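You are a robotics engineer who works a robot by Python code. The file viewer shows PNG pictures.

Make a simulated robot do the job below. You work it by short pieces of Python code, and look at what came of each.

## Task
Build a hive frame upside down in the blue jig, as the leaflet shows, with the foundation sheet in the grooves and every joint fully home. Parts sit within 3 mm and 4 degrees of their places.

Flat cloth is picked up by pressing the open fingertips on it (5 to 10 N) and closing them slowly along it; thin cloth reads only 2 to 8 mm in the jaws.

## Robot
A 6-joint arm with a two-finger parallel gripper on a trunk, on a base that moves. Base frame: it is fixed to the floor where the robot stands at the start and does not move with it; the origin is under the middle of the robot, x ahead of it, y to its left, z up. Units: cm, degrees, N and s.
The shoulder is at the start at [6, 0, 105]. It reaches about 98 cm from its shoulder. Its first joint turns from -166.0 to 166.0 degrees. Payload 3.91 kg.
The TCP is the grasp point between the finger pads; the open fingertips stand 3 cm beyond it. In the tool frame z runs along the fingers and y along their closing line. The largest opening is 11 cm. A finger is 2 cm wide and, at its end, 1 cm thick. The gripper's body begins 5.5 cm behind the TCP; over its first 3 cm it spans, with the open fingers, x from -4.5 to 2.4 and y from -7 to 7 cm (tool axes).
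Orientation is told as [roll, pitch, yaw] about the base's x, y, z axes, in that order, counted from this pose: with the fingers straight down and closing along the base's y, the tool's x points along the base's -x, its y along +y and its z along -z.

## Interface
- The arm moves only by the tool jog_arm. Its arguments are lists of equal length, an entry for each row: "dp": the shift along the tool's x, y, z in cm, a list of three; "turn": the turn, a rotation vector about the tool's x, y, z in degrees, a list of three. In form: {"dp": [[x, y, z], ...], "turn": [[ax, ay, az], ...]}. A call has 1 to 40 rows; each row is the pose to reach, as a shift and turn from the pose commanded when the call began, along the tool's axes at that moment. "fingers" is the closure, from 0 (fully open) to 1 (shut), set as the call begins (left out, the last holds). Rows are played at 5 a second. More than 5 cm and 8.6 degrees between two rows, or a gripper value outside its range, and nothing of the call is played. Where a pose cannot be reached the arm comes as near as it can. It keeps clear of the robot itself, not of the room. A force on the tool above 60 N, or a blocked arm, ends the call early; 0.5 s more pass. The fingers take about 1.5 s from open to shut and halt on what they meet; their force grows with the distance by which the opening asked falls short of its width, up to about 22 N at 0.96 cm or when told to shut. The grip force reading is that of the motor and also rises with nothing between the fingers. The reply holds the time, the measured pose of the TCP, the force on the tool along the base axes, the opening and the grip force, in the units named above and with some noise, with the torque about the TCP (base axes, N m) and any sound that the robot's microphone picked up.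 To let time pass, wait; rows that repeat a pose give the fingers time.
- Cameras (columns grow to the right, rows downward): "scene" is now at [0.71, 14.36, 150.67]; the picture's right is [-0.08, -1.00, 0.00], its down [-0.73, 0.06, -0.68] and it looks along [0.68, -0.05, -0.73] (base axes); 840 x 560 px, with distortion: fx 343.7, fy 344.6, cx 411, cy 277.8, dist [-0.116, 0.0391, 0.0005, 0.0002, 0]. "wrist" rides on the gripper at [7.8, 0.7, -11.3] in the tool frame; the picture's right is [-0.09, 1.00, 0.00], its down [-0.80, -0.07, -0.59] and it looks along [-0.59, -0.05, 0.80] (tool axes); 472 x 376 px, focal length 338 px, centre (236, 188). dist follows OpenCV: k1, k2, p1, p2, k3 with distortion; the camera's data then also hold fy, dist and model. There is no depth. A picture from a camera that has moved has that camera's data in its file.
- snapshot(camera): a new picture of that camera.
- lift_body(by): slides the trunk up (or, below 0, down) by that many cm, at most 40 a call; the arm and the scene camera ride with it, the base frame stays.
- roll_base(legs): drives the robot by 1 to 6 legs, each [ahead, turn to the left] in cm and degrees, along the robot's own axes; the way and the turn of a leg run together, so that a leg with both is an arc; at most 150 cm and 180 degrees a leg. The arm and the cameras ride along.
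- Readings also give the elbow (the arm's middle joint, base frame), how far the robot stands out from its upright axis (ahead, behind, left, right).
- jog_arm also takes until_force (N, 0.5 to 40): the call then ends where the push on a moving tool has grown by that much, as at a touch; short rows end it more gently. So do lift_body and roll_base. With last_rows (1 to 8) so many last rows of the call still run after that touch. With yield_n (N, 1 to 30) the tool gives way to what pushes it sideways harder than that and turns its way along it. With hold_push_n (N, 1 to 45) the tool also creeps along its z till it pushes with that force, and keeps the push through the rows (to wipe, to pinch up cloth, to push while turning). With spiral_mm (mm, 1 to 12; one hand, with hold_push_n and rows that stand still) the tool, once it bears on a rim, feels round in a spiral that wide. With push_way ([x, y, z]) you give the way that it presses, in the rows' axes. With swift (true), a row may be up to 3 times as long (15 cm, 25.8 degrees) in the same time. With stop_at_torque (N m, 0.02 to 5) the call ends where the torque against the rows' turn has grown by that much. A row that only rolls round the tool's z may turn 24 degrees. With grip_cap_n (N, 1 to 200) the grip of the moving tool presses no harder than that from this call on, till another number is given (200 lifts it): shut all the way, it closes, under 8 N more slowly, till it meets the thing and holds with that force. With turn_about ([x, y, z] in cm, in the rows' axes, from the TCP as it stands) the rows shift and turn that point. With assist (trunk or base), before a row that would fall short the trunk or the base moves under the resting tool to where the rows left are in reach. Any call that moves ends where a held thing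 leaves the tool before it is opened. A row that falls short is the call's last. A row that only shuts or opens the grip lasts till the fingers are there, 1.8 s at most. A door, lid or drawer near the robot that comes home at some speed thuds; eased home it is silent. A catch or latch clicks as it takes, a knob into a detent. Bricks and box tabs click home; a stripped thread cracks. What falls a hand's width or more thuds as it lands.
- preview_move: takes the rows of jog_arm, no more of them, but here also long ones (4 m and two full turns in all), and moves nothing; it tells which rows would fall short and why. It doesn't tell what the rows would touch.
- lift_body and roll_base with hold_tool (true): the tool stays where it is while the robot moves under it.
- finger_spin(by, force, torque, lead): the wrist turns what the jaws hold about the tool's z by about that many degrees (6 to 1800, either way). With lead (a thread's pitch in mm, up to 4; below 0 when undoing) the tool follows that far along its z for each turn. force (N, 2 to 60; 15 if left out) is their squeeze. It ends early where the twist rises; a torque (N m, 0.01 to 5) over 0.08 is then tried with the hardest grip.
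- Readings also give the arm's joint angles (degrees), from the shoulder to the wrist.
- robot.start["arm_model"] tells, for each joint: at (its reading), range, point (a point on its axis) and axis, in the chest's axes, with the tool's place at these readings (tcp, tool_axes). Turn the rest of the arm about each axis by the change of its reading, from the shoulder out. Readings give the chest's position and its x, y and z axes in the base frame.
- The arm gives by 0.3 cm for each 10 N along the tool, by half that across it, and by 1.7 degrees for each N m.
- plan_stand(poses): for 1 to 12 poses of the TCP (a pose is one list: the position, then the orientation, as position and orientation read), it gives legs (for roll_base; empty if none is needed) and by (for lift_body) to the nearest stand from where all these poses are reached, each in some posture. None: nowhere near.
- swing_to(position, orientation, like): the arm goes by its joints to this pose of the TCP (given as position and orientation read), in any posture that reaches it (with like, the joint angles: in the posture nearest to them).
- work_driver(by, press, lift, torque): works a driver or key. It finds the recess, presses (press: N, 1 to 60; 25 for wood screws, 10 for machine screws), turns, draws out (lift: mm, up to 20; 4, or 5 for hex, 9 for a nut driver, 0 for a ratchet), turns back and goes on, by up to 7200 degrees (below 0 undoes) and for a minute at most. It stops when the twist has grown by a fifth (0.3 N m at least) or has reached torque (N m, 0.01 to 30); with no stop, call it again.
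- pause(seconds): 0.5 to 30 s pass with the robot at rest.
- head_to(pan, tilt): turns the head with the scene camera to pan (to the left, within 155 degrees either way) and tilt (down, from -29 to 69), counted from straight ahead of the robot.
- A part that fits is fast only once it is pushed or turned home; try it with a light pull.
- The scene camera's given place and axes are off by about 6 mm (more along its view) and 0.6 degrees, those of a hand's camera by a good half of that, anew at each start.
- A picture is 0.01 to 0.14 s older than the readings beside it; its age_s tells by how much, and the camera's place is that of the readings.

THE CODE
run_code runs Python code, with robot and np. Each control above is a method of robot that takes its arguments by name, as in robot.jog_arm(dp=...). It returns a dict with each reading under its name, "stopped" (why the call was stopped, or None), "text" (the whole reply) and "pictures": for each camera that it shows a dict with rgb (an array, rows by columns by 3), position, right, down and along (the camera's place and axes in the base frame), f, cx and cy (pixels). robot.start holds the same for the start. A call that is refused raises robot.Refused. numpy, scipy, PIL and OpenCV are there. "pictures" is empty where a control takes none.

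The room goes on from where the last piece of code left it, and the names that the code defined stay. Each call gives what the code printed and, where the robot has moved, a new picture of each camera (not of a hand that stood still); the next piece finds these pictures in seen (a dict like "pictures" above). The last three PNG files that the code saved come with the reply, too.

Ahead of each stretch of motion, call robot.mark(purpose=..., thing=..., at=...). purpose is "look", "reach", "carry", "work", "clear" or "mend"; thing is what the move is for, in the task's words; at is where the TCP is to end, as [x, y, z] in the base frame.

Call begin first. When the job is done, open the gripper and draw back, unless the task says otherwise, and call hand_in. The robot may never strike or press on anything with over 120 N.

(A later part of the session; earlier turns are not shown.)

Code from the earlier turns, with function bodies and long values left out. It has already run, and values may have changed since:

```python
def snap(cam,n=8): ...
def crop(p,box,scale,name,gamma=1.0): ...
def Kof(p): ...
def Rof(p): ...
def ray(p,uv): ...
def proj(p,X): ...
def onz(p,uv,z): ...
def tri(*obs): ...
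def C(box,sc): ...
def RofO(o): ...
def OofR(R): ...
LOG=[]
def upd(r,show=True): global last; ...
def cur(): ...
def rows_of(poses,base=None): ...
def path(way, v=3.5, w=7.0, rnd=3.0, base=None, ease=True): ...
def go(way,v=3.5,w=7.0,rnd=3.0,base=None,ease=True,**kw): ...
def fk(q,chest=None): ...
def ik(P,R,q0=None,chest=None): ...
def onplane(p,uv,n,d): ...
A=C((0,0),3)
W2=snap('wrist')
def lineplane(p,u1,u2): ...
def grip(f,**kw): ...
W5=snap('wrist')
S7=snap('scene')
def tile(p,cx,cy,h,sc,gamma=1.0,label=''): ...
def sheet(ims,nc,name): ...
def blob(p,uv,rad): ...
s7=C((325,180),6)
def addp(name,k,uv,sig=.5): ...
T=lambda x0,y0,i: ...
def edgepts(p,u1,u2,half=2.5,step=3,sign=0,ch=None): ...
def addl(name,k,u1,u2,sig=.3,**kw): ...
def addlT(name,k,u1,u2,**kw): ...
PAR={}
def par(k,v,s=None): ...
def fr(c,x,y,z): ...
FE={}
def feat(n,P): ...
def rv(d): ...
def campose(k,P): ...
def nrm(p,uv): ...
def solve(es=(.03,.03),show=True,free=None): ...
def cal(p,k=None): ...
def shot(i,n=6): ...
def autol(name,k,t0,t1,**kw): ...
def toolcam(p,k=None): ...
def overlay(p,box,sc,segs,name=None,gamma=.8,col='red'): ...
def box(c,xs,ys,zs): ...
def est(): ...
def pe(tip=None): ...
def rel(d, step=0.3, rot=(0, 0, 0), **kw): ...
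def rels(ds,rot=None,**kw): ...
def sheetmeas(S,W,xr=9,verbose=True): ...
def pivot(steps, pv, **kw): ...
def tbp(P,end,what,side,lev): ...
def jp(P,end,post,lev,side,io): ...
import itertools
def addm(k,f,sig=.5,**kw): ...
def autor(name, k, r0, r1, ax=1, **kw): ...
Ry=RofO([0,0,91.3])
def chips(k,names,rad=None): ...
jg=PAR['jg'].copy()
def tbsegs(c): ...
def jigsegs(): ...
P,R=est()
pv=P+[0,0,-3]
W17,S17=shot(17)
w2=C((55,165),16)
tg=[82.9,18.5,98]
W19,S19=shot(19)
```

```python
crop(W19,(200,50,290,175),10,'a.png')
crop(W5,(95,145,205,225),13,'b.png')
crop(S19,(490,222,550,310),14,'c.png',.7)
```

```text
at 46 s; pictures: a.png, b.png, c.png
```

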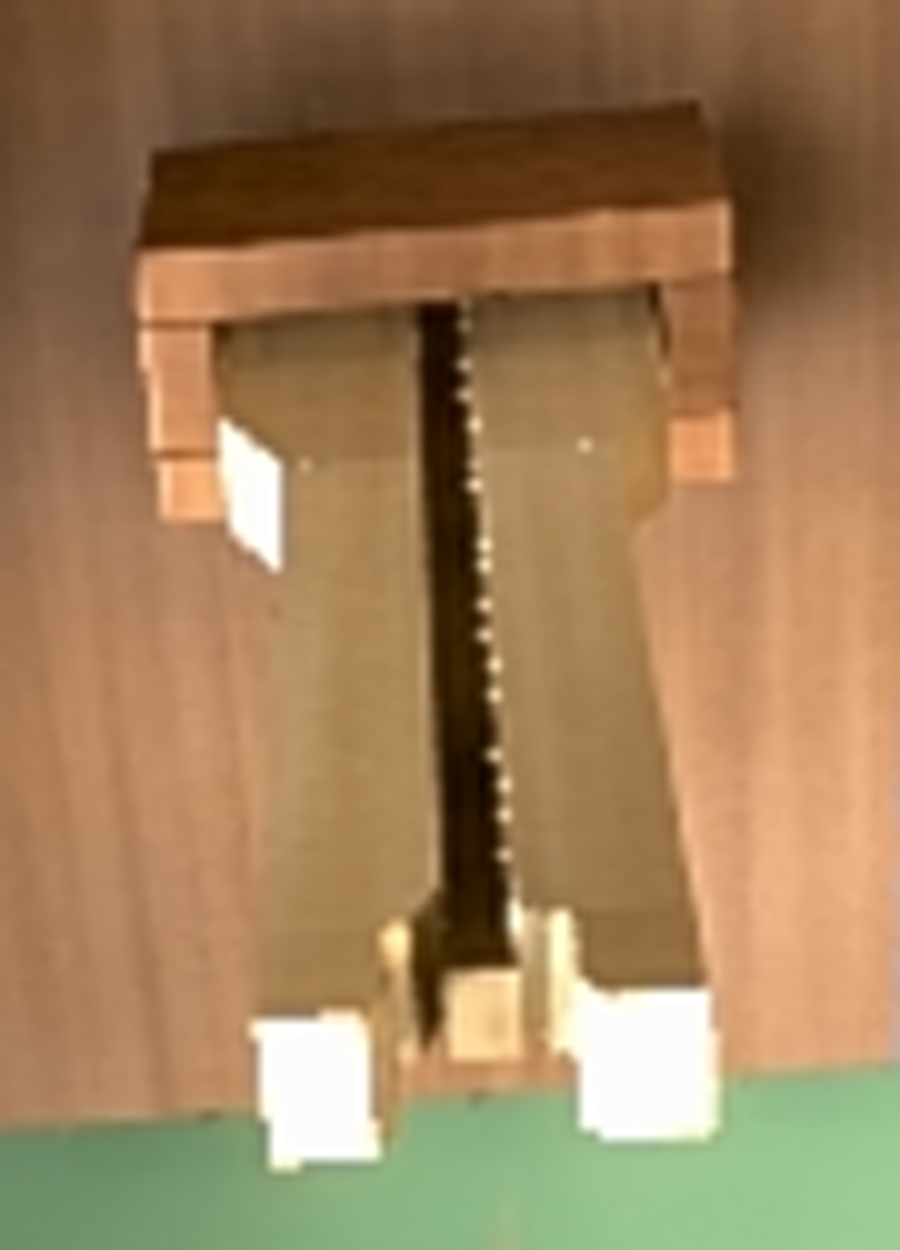

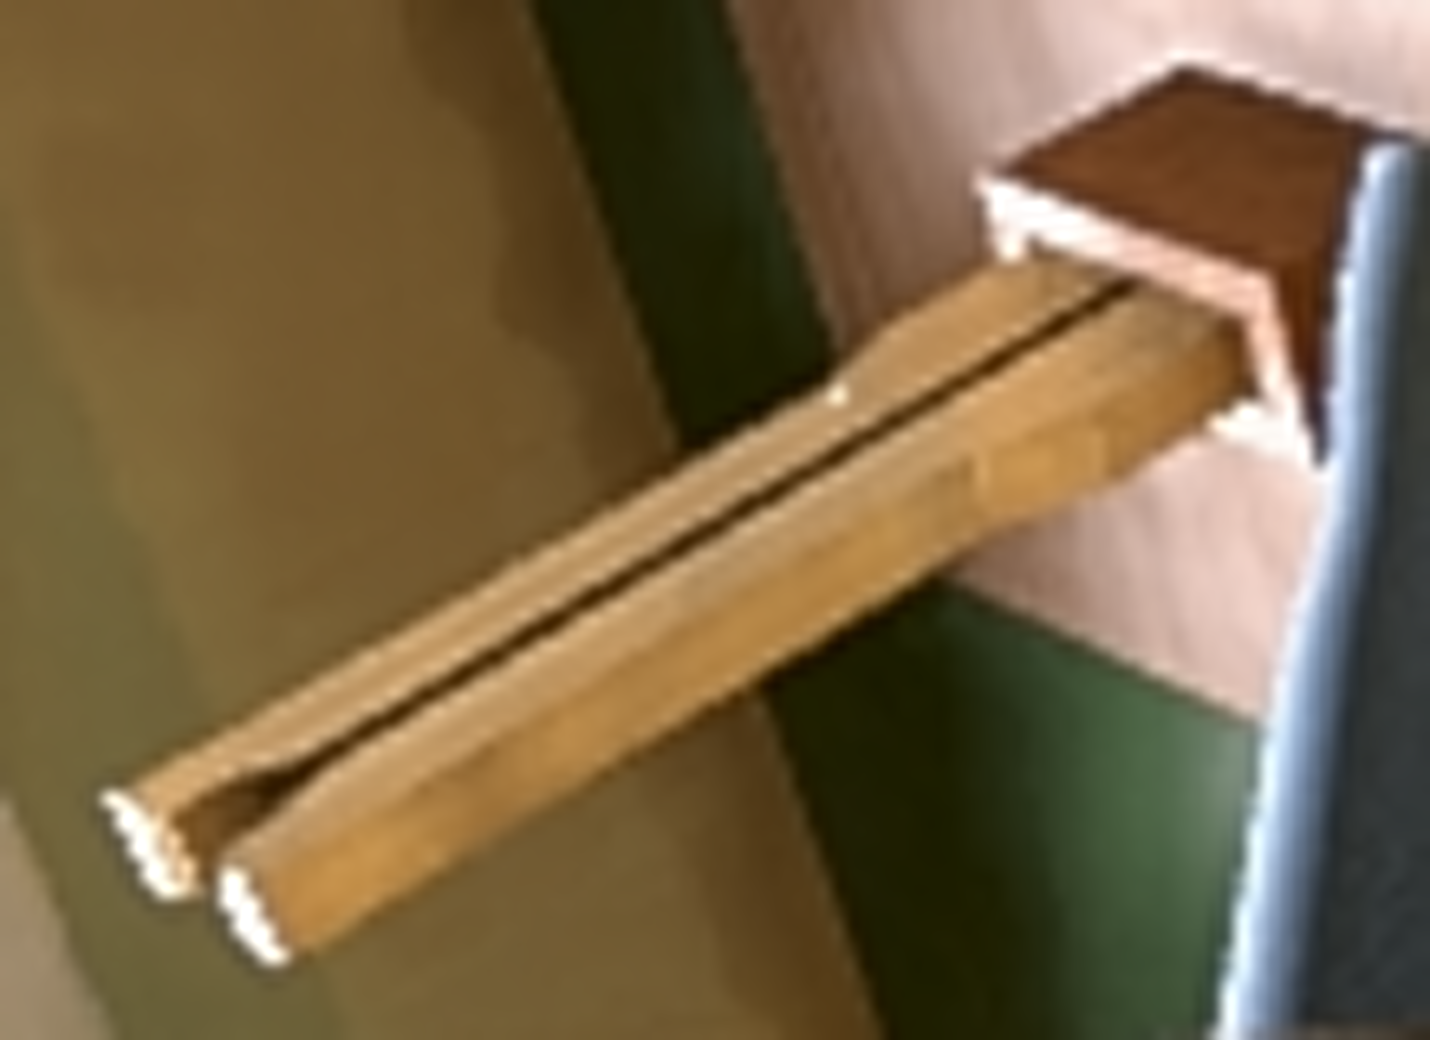

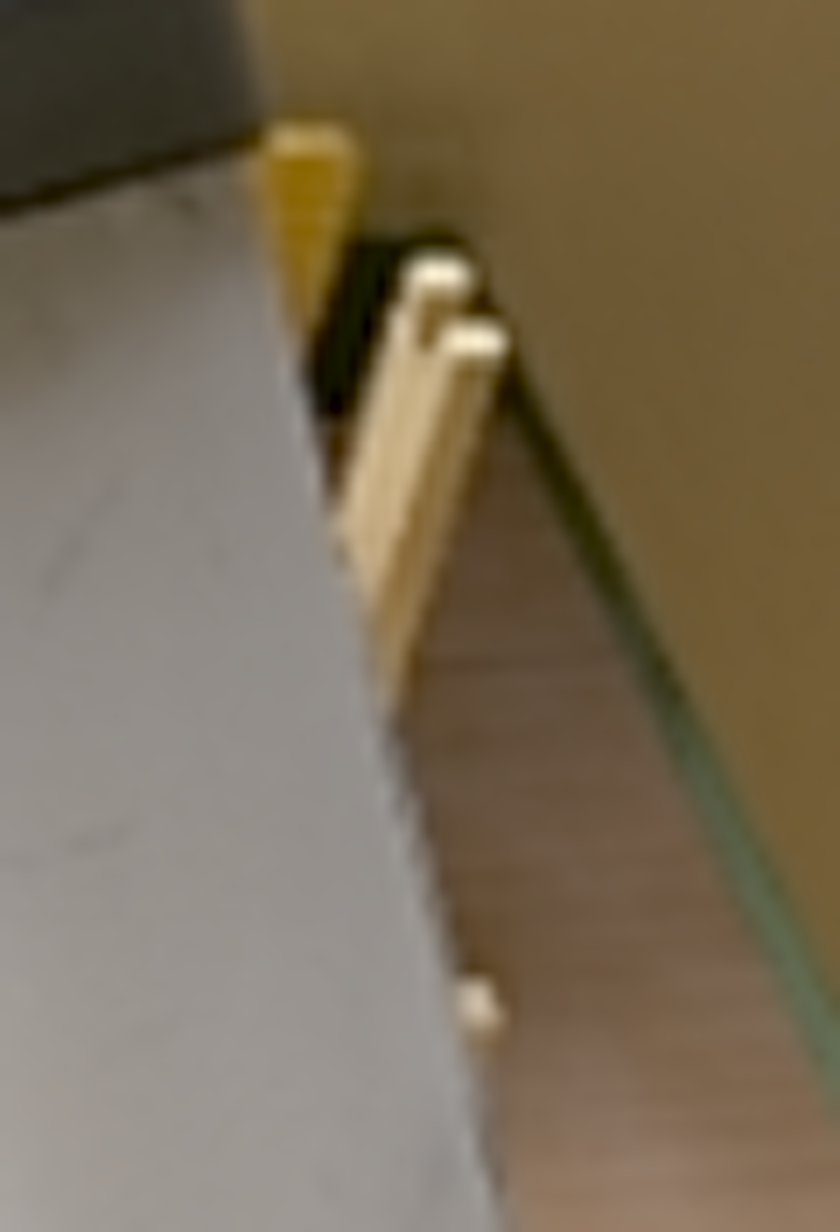

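```python
par('sL',[82.6,20.3,1.3,0,0],[9,9,3,2,2]);par('sR',[83.6,-19.7,1.3,0,0],[9,9,.5,.3,.3]);par('sd',[14.5,1.3,.47])
def sbp(P,e_,side,io,z):
    s_=P['s'+e_];H,hw,ht=P['sd'];sy=(1 if e_=='L' else -1)*(1 if io=='o' else -1)
    return np.r_[s_[:2],P['bd'][2]]+rv([s_[3],s_[4],s_[2]])@np.array([hw*(1 if side=='b' else -1),sy*ht,z*H])
for e_,s_,io in itertools.product('LR','fb','io'):
    FE['s%s_t%s%s'%(e_,s_,io)]=lambda P,a_=(e_,s_,io):sbp(P,*a_,1)
    FE['s%s_%s%s'%(e_,s_,io)]=lambda P,a_=(e_,s_,io):(sbp(P,*a_,.5),sbp(P,*a_,1))
g=C((200,50),10);g5=C((95,145),13)
addm('W19',g,sL_tfi=(709,987),sL_tfo=(718,1135),sL_tbi=(255,1020),sL_tbo=(272,1166),hL_bb=(153,149),hL_bf=(699,100),hL_tb=(137,251),hL_tf=(730,198))
addm('W5',g5,sL_tfo=(289,968),sL_tfi=(245,874),sL_tbi=(100,789),hL_bb=(1185,62),hL_tb=(979,172),hL_tf=(1272,275))
addm('W2',w2,sL_tfo=(362,960),sL_tbi=(174,752))
addm('W8',T(284,147,4),hL_bb=(533,523),hL_bf=(897,499),hL_tb=(562,634),hL_tf=(946,604))
addm('S7',s7,sL_tfo=(243,461),sL_tbi=(270,413))
addm('S7',C((490,222),14),sR_tfo=(506,354),sR_tfi=(446,358),sR_tbi=(405,260),sR_tbo=(467,256))
addm('W19',A,bdBL=(402,503))
addl('bdL','W19',A(1035,457),A(1410,429));addl('bdL','W19',A(590,490),A(670,484))
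solve((.05,.06),show=['sL','sR','sd'])
autol('sL_fo','W5',.05,.9);autol('sL_bi','W5',.05,.9);autol('sL_fi','W19',.3,.9);autol('sL_bi','W19',.3,.9);autol('sL_fo','S7',0,.8,half=1.5);autol('sR_fo','S0',-.3,.8,half=1.5)
solve((.05,.06),show=['dW','sL','sR','sd','jg','bd','eW19'])
```

```text
cost 95.9 n 543
sL [82.59, 20.126, 1.3, -0.914, -0.406] +- [0.27 0.45 0.8  1.75 1.07]
sR [83.563, -19.559, 1.256, -0.005, -0.028] +- [0.16 0.14 0.49 0.3  0.3 ]
sd [14.484, 1.265, 0.497] +- [0.04 0.01 0.02]
  res jgB W5 [-0.18 -0.77]
check sL_bi W19 [-1.53 -0.04] [-0.75 -0.02] (np.float64(0.38064078728330275), np.float64(1.0))
cost 104.9 n 555
dW [-0.24, 0.17, -0.068, 0.012, 0.214, -0.198] +- [0.06 0.06 0.07 0.06 0.07 0.07]
bd [73.52, 0.161, 78.812, 1.382, 21.897, 28.856] +- [0.05 0.07 0.06 0.09 0.03 0.05]
jg [58.544, -0.22, 80.433, 1.468, 4.405] +- [0.05 0.06 0.06 0.09 0.02]
sL [82.634, 20.397, 1.816, 0.143, -0.538] +- [0.09 0.11 0.64 0.36 0.32]
sR [83.563, -19.588, 1.268, -0.013, -0.022] +- [0.16 0.12 0.49 0.28 0.3 ]
sd [14.482, 1.285, 0.487] +- [0.04 0.01 0.01]
eW19 [-0.064, -0.06, 0.001, 0.041, -0.029, -0.032] +- [0.05 0.04 0.05 0.06 0.06 0.05]
  res sL_bi W19 [0.94 0.06]
at 46 s; pictures: none, as the robot has not moved
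```

```python
ctr=np.mean([onz(cal(W19),g(*u),PAR['bd'][2]+PAR['sd'][0]) for u in[(709,987),(718,1135),(255,1020),(272,1166)]],0);print(ctr)
Ry=RofO([0,0,91.4]);G=[ctr[0]+.02,ctr[1],92.4]
robot.mark(purpose='reach',thing='left side bar',at=G)
r=go([([G[0],G[1],96.3],Ry),(G,Ry)],v=1.8,rnd=1,base=est());pe()
W20,S20=shot(20,4)
r=grip(1.0);pe()
W21,S21=shot(21)
sheet([overlay(cal(W_),(180,40,300,230),6,[]) for W_ in(W20,W21)],2,'a.png')
```

```text
[82.41 20.45 93.29]
t 47.2 pos [82.59, 20.57, 92.25] ori [-0.4, -0.2, 91.3] F [0.8, 0.1, -0.3] M [-0.01, 0.0, -0.01] w 4.67 ff 0.1 stop None {}
est [82.5  20.53 92.3 ] [-0.38 -0.09 91.39] 
t 48.2 pos [82.62, 20.57, 92.29] ori [-0.2, -0.1, 91.4] F [-0.3, 0.4, 0.5] M [0.0, 0.05, 0.03] w 2.44 ff 22.2 stop None {'mean force': [-0.22, -0.3, 0.2]}
est [82.53 20.52 92.33] [-0.26 -0.06 91.41]
at 48 s; pictures: scene, wrist, a.png
```

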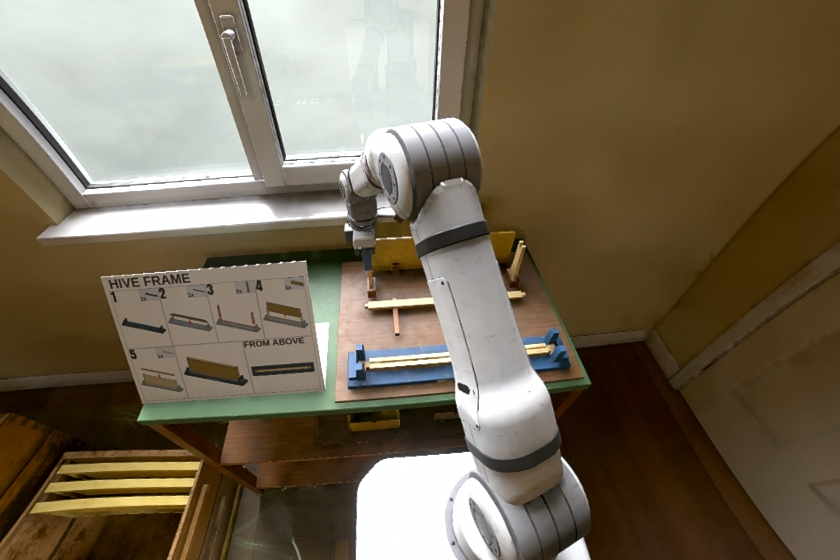

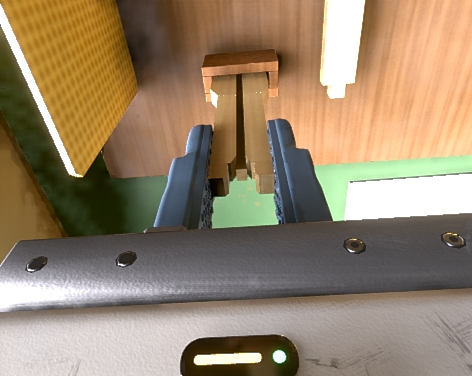

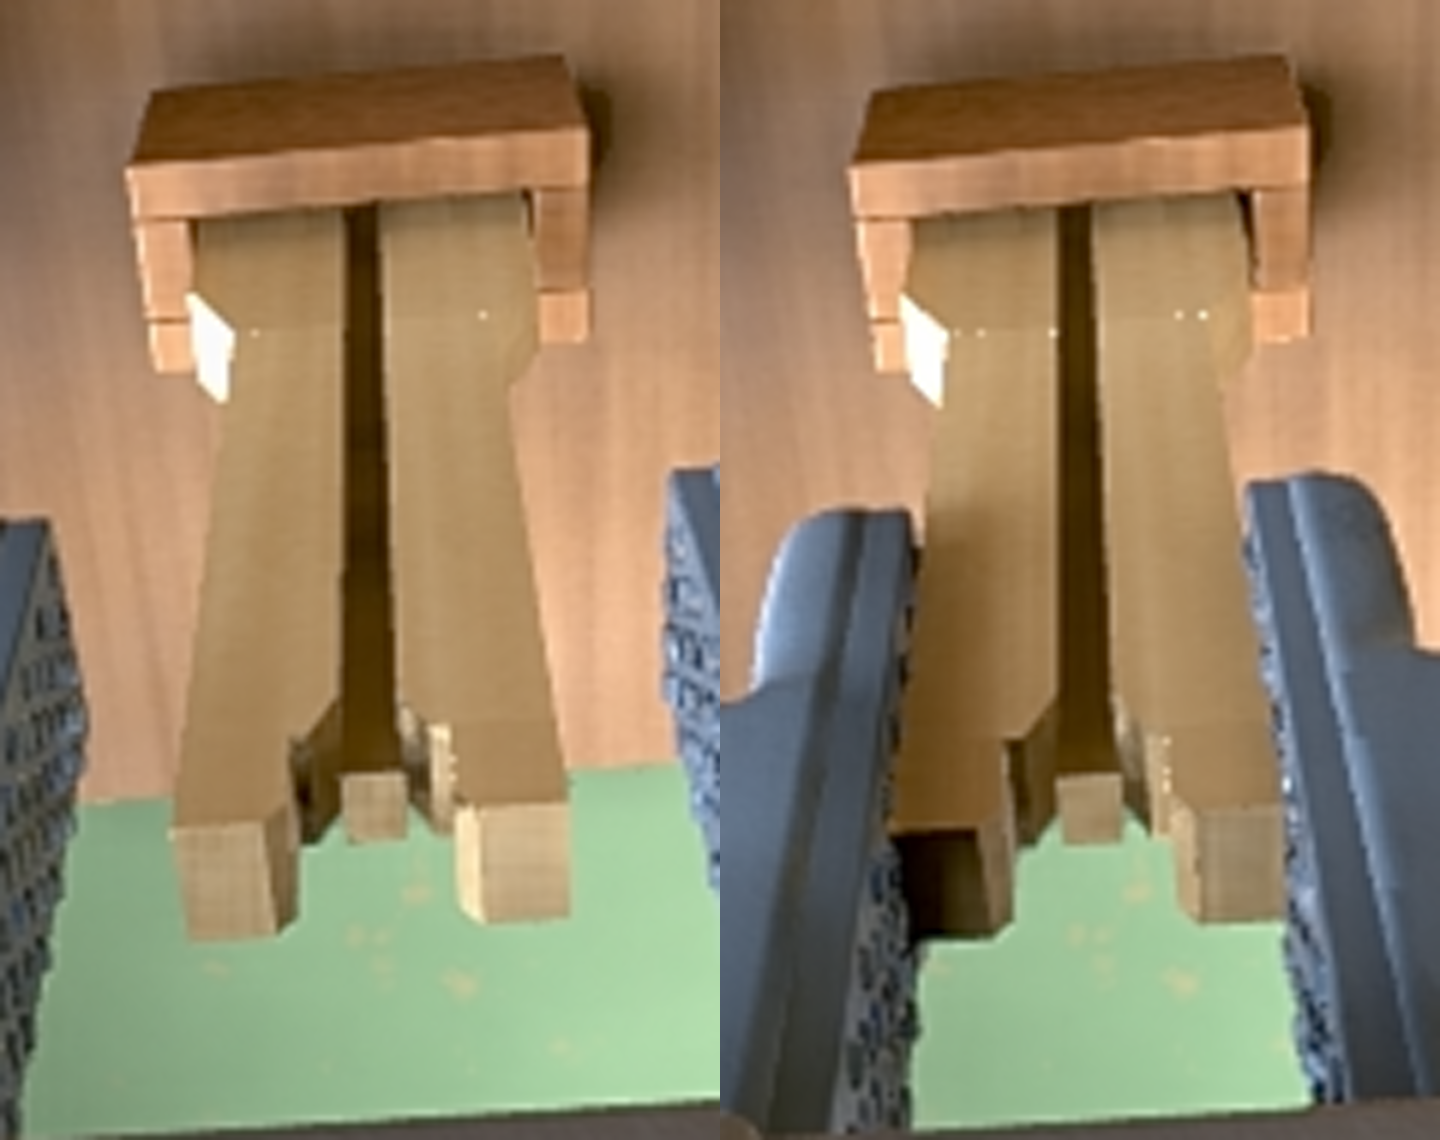

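```python
g=C((180,40),6)
addm('W20',g,sL_tfi=(567,799),sL_tfo=(572,917),sL_tbi=(170,828),sL_tbo=(185,941),hL_bb=(151,91),hL_bf=(565,53),hL_tb=(126,167),hL_tf=(590,126))
solve((.05,.06),show=['dW','sL','sd','jg','bd','eW20'])
Pg,Rg_=est()
nkL=fr(PAR['jg'],-.05,21.28,0);print(nkL)
robot.mark(purpose='carry',thing='left side bar',at=[nkL[0],nkL[1],93.9])
r=go([(Pg+[0,0,5],Rg_),([79,20.5,101],Ry),([nkL[0]+2,nkL[1],101.3],Ry),([nkL[0],nkL[1],99.7],Ry)],v=2.8,rnd=1.5,base=est());pe([0,0,13.5])
W22,S22=shot(22)
crop(W22,(180,0,300,125),11,'a.png');crop(S22,(330,280,400,390),11,'b.png',.8)
```

```text
cost 110.9 n 577
dW [-0.241, 0.175, -0.068, 0.014, 0.228, -0.209] +- [0.05 0.06 0.07 0.06 0.06 0.06]
bd [73.51, 0.163, 78.812, 1.399, 21.893, 28.845] +- [0.05 0.07 0.06 0.08 0.03 0.05]
jg [58.535, -0.221, 80.441, 1.483, 4.403] +- [0.05 0.06 0.06 0.08 0.02]
sL [82.603, 20.379, 1.444, 0.071, -0.502] +- [0.1  0.11 0.43 0.36 0.33]
sd [14.47, 1.276, 0.473] +- [0.04 0.01 0.01]
eW20 [-0.025, 0.026, -0.014, -0.02, -0.008, 0.0] +- [0.03 0.03 0.04 0.06 0.06 0.06]
  res jgB W5 [-0.17 -0.76]
  res sL_bi W19 [1.16 0.29]
[57.93 21.05 80.44]
t 51.4 pos [57.92, 21.3, 99.55] ori [0.0, -0.3, 91.4] F [-0.3, 0.2, -0.5] M [-0.03, 0.01, 0.01] w 2.44 ff 22.0 stop None {}
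est [57.83 21.28 99.62] [-0.03 -0.18 91.41] [57.83 21.33 86.12]
at 51 s; pictures: scene, wrist, a.png, b.png
```

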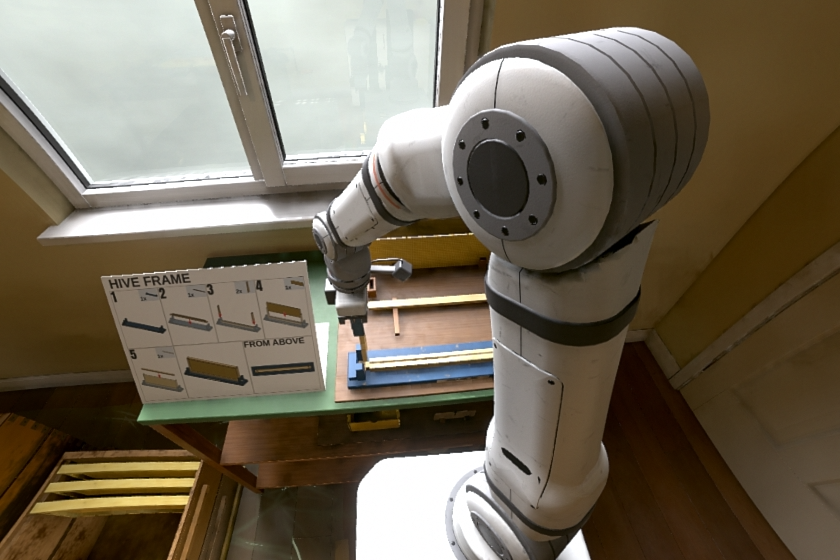

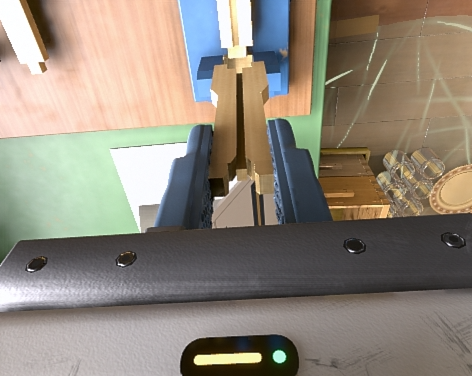

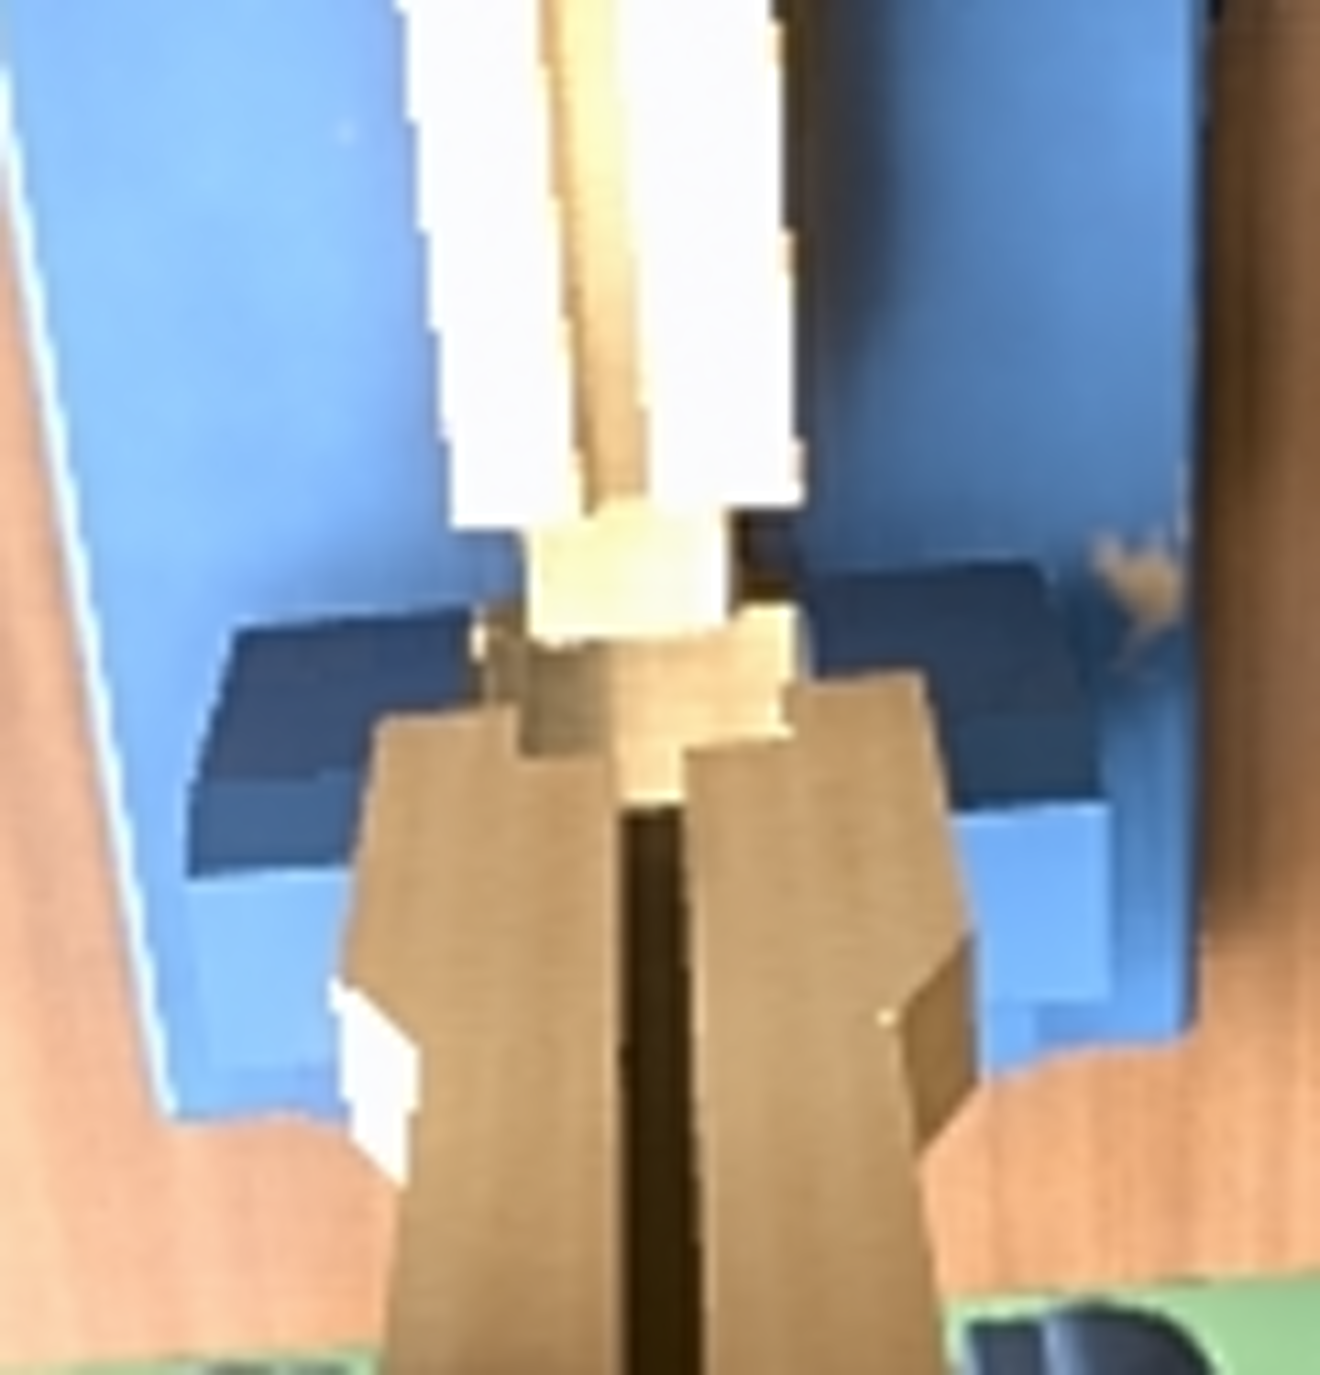

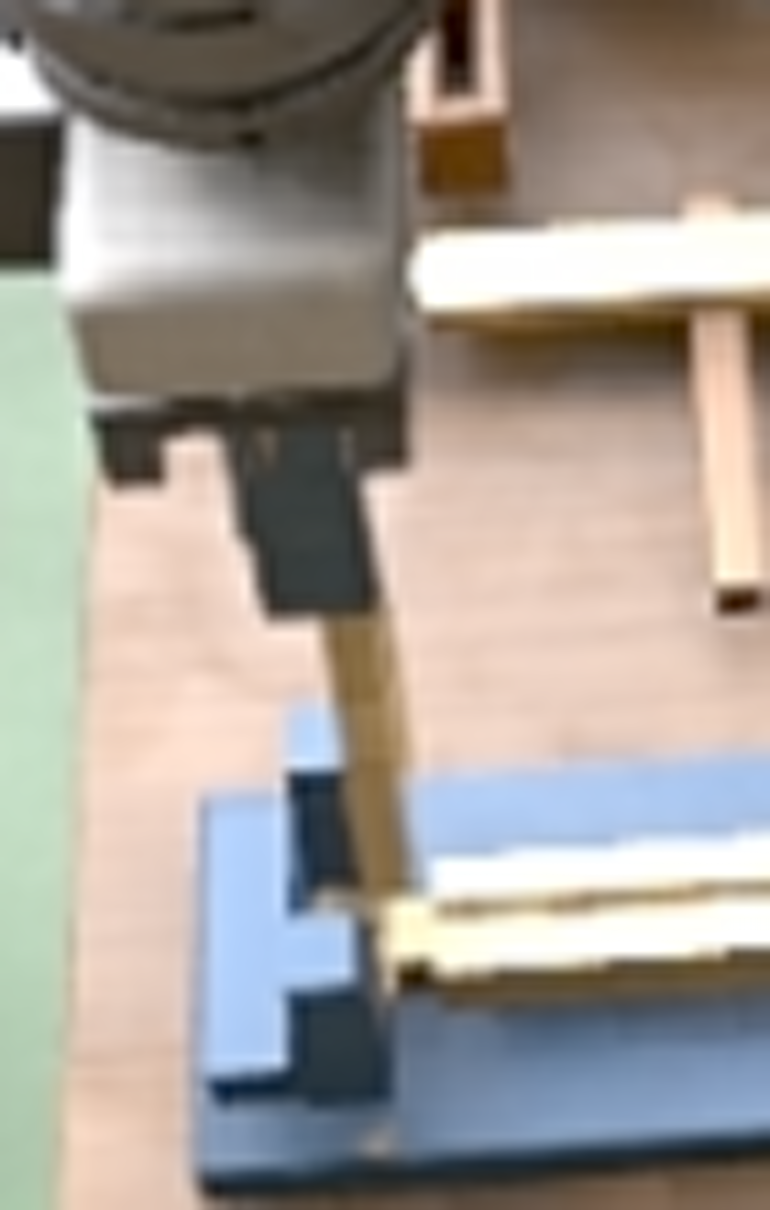

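```python
g=C((180,0),11)
addm('W22',g,pLB_bbi=(233,629),pLB_cbi=(196,783),pLB_tbi=(186,878),pLF_bfi=(1043,561),pLF_tfi=(1110,801),pLF_tfo=(1110,995),jgBL=(170,1125))
solve((.05,.06),show=['dW','jg','jd','eW22'])
jg=PAR['jg'];Wc=cal(W22,'W22');P,R=toolcam(W22,'W22')
def J(X): return rv([0,0,-PAR['jg'][3]])@(np.array(X)-PAR['jg'][:3])
for n_,uv,z in [('sh b',(453,531),1.75),('sh f',(804,503),1.75),('neck b',(532,645),1.0),('neck f',(730,627),1.0),('lug f',(797,603),.86),('lug b',(472,626),.86)]:
    print(n_,J(onz(Wc,g(*uv),jg[2]+z)))
for n_,uv,z in [('fork bo',(381,717),13.52),('fork bi',(517,706),13.52),('fork fi',(786,684),13.52),('fork fo',(921,672),13.52),('floor b',(520,762),12.52),('floor f',(792,738),12.52)]:
    X=onplane(Wc,g(*uv),R[:,2],R[:,2]@P+z);print(n_,J(X),R.T@(X-P))
g2=C((180,40),6)
for uv in[(1200-720,923),(1195-720,808),(990-720,938),(975-720,828)]:
    X=onplane(Wc,g2(*uv),R[:,2],R[:,2]@P-.95);print('top',J(X),R.T@(X-P))
print(J(P),OofR(R))
```

```text
cost 113.5 n 597
dW [-0.251, 0.188, -0.083, 0.015, 0.247, -0.225] +- [0.05 0.06 0.07 0.06 0.06 0.06]
jg [58.525, -0.221, 80.455, 1.515, 4.402] +- [0.05 0.06 0.06 0.08 0.02]
jd [21.832, 23.529, 1.375, 3.204, 4.992, 3.98, 0.294, 0.296, 25.872] +- [0.04 0.05 0.05 0.01 0.04 0.06 0.06 0.03 0.06]
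eW22 [-0.042, 0.008, -0.001, -0.001, -0.022, -0.011] +- [0.04 0.04 0.05 0.05 0.06 0.06]
  res sL_bi W19 [1.16 0.29]
sh b [ 1.3  20.8   1.75]
sh f [-1.31 20.83  1.75]
neck b [ 0.83 21.88  1.  ]
neck f [-0.71 21.87  1.  ]
lug f [-1.24 21.77  0.86]
lug b [ 1.29 21.73  0.86]
fork bo [ 1.65 20.95  5.7 ] [ 0.59 -1.77 13.52]
fork bi [ 0.75 20.96  5.7 ] [ 0.58 -0.87 13.52]
fork fi [-1.03 20.97  5.7 ] [ 0.58  0.9  13.52]
fork fo [-1.91 20.96  5.7 ] [ 0.58  1.79 13.52]
floor b [ 0.71 21.01  6.7 ] [ 0.52 -0.83 12.52]
floor f [-1.03 21.01  6.7 ] [ 0.53  0.9  12.52]
top [-0.8  21.8  20.17] [-0.29  0.66 -0.95]
top [-0.81 20.89 20.17] [ 0.62  0.67 -0.95]
top [ 0.58 21.81 20.17] [-0.3  -0.72 -0.95]
top [ 0.58 20.93 20.17] [ 0.58 -0.72 -0.95]
[-0.14 21.51 19.22] [-0.07 -0.14 91.41]
at 51 s; pictures: none, as the robot has not moved
```

```python
r=rels([[.06,-.06,-.2],[.11,-.1,-.6],[.11,-.1,-1.1],[.11,-.1,-1.6],[.11,-.1,-2.1],[.11,-.1,-2.6],[.11,-.1,-3.1],[.11,-.1,-3.45]],until_force=4);pe([.12,0,13.52])
W23,S23=shot(23)
P,R=toolcam(W23,'W22');print(J(P+R@[.12,0.01,13.52]),OofR(R))
overlay(cal(W23,'W22'),(180,20,300,125),11,jigsegs(),'a.png');0
```

```text
t 53.4 pos [57.99, 21.1, 96.23] ori [0.0, -0.3, 91.4] F [-0.1, 0.2, -0.4] M [0.07, 0.04, -0.01] w 2.44 ff 21.7 stop None {}
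est [58.02 21.09 96.2 ] [ 0.02 -0.25 91.44] [58.01 21.03 82.68]
[ 0.11 21.24  2.2 ] [ 0.   -0.23 91.45]
at 53 s; pictures: scene, wrist, a.png
```

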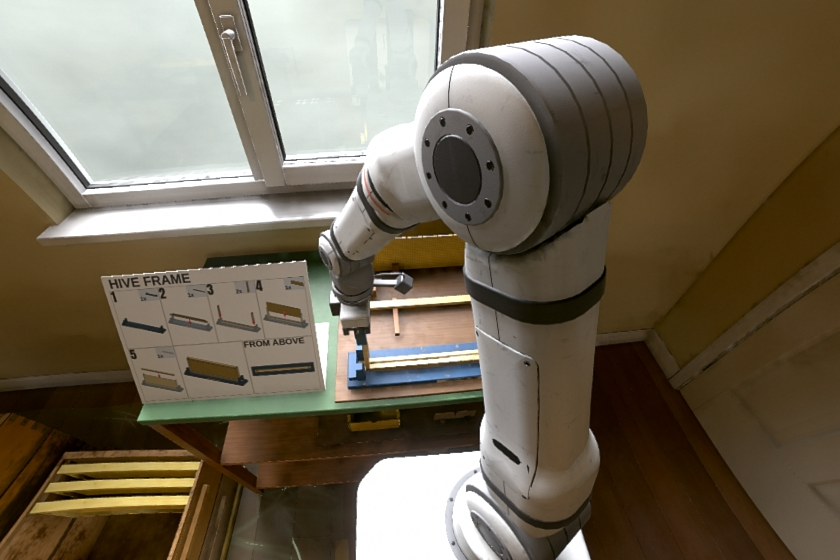

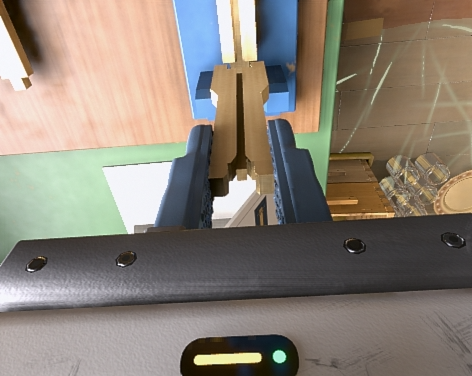

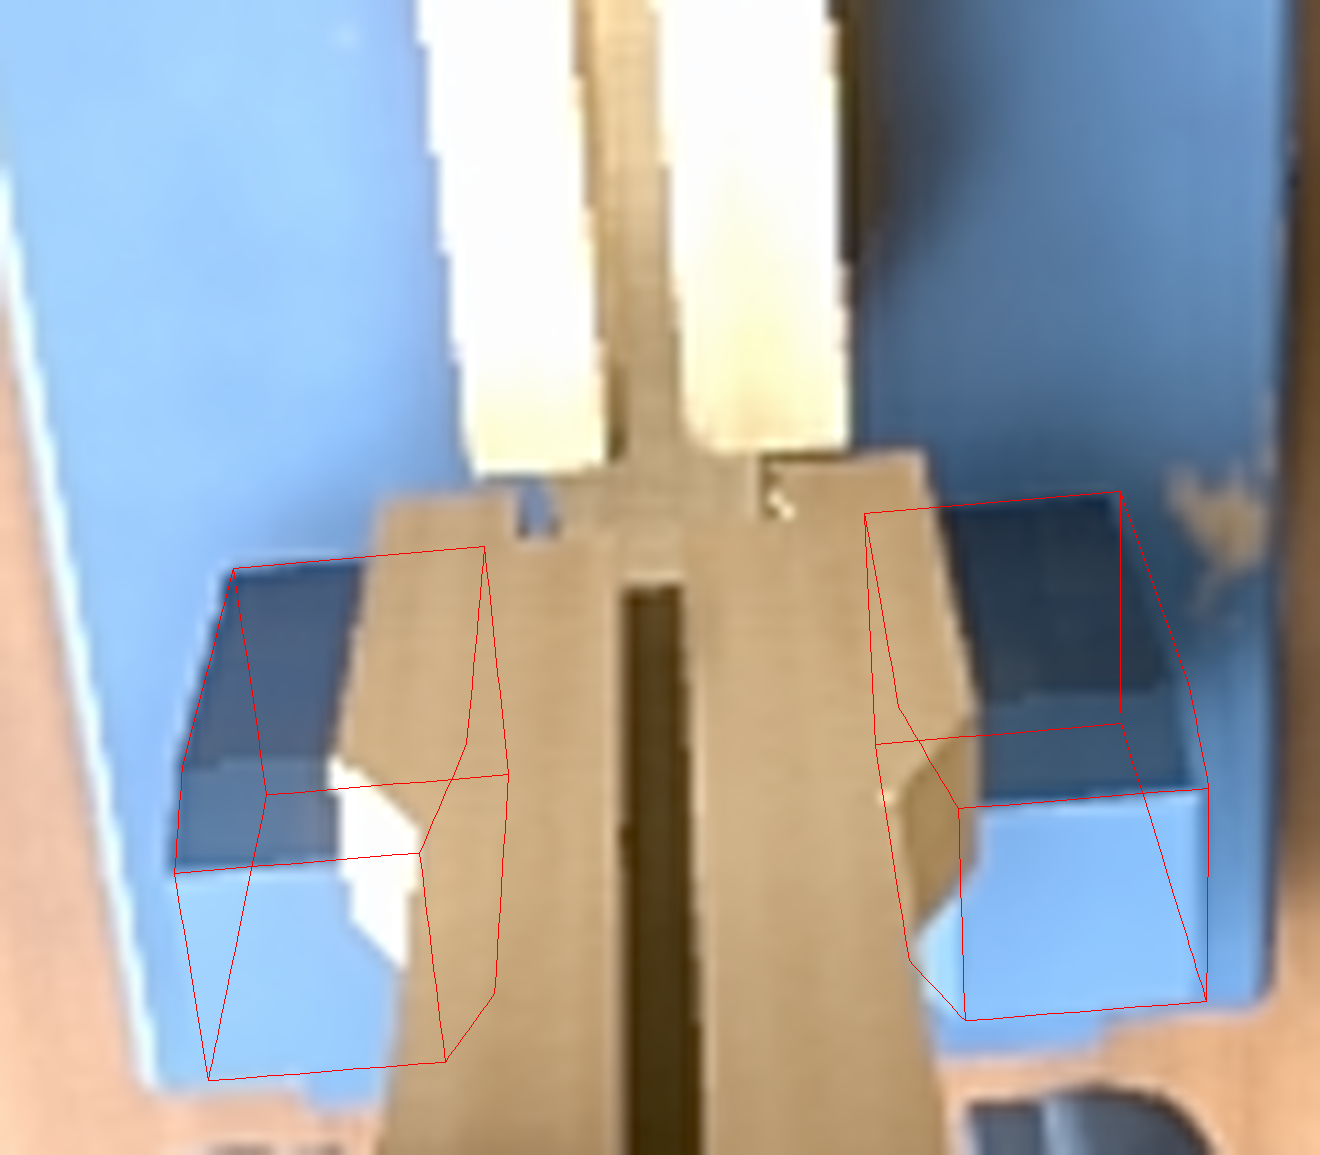

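```python
robot.mark(purpose='work',thing='left side bar',at=[nkL[0],nkL[1],93.9])
r=rels([[-.03,.08,-z] for z in(.1,.3,.5,.7,.9,1.1,1.3,1.5,1.7,1.9,2.1,2.3,2.5)],until_force=6);pe([.12,0,13.52]);print(r['text'][-200:])
W24,S24=shot(24)
P,R=toolcam(W24,'W22');print(J(P+R@[.12,0.01,13.52]),OofR(R))
overlay(cal(W24,'W22'),(180,20,300,125),11,jigsegs(),'a.png');0
```

```text
t 56.4 pos [58.09, 21.01, 93.79] ori [0.0, -0.3, 91.4] F [-0.7, -0.3, 2.9] M [0.0, 0.06, 0.02] w 2.44 ff 22.2 stop None {}
est [58.07 21.12 93.87] [ 0.03 -0.13 91.42] [58.07 21.03 80.35]
ding: [19.17, 0.26, 0.1]
stands out: [45.2, 26.0, 26.8, 26.3]
chest position: [18.88, -0.01, 104.93]
chest axes: [[1.0, 0.0, 0.0001], [0.0, 1.0, 0.0], [-0.0001, 0.0, 1.0]]
head pan, tilt: [-4.4, 46.9]
[ 0.14 21.31 -0.04] [ 0.02 -0.05 91.43]
at 56 s; pictures: scene, wrist, a.png
```

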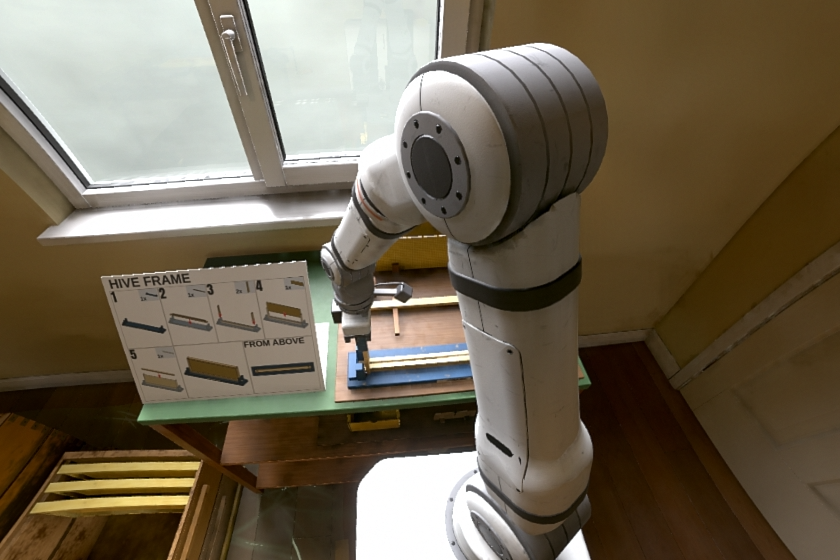

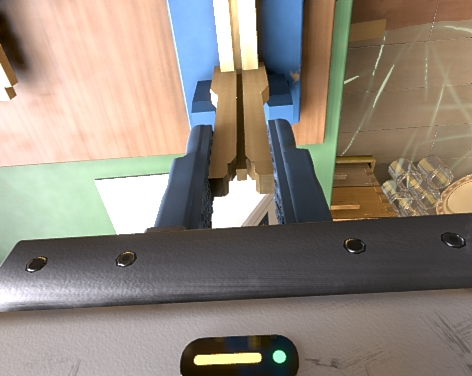

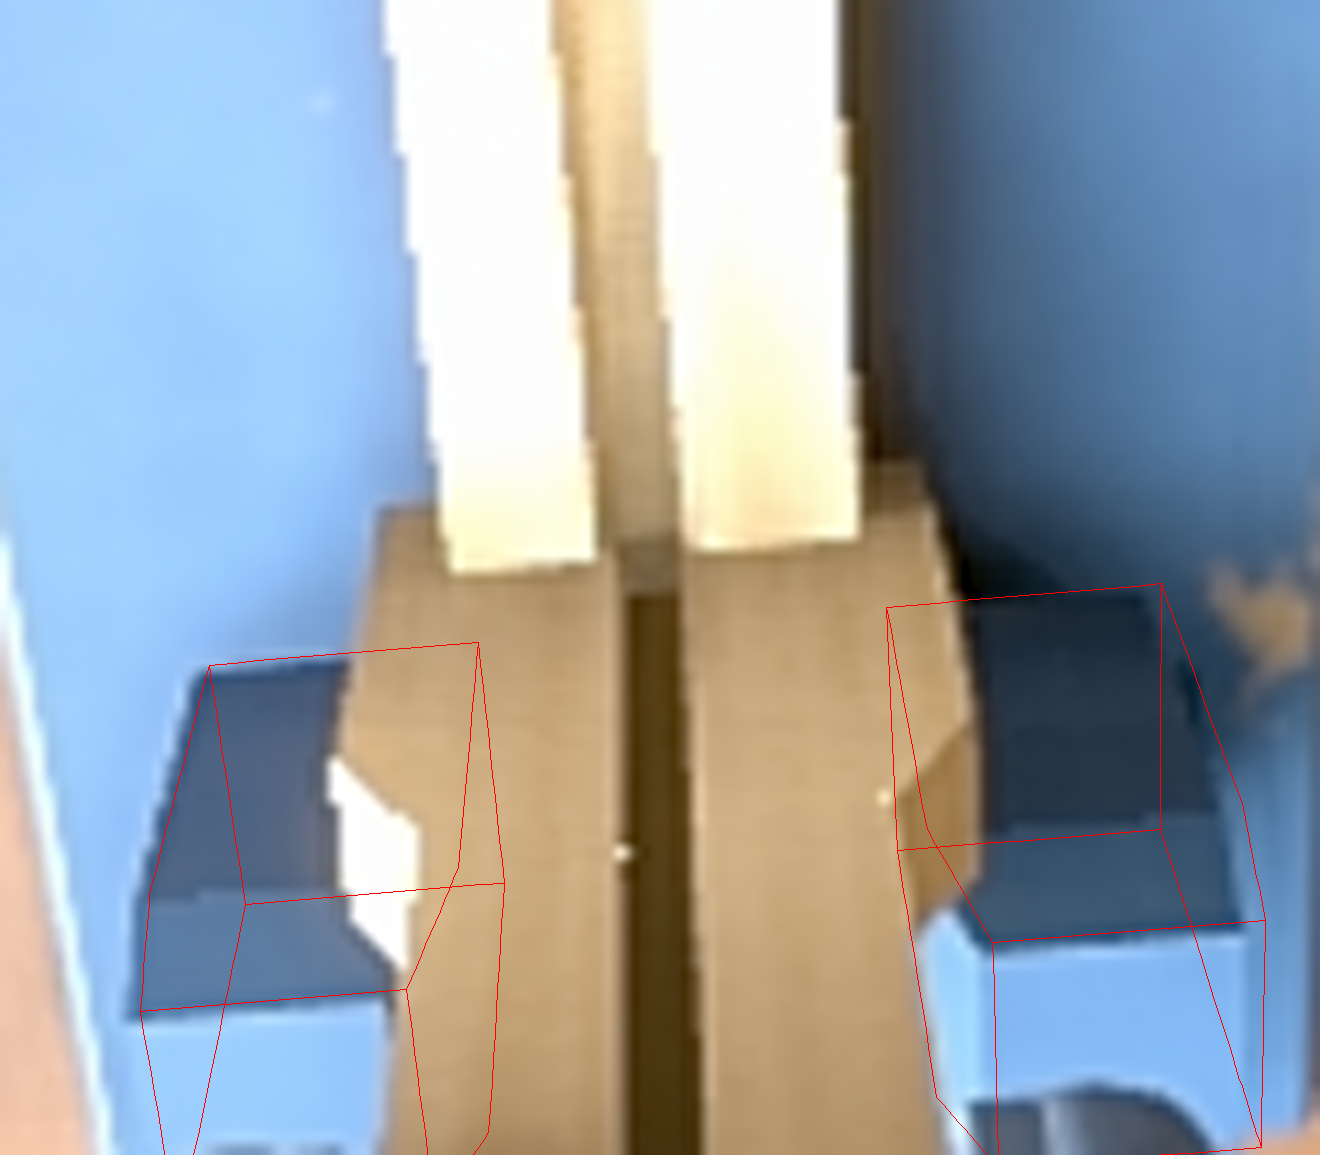

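```python
r=rels([[-.02,0,-z] for z in(.15,.3,.45,.6,.6,.6)]);pe([.12,0,13.52]);print([k for k in r if k not in LOG[0]])
W25,S25=shot(25)
P,R=toolcam(W25,'W22');print(J(P+R@[.12,0.01,13.52]),OofR(R))
sheet([overlay(cal(W_,'W22'),(180,40,300,230),6,[]) for W_ in(W24,W25)],2,'a.png')
```

```text
t 57.7 pos [58.12, 21.2, 93.63] ori [0.0, -0.4, 91.4] F [-0.4, 0.5, 10.9] M [-0.03, 0.09, 0.04] w 2.44 ff 22.6 stop None {'mean force': [-0.54, 0.48, 11.77]}
est [58.07 21.22 93.56] [-0.03 -0.24 91.35] [58.08 21.16 80.04]
['mean force', 'pictures']
[ 0.13 21.38 -0.46] [-0.06 -0.17 91.33]
at 58 s; pictures: scene, wrist, a.png
```

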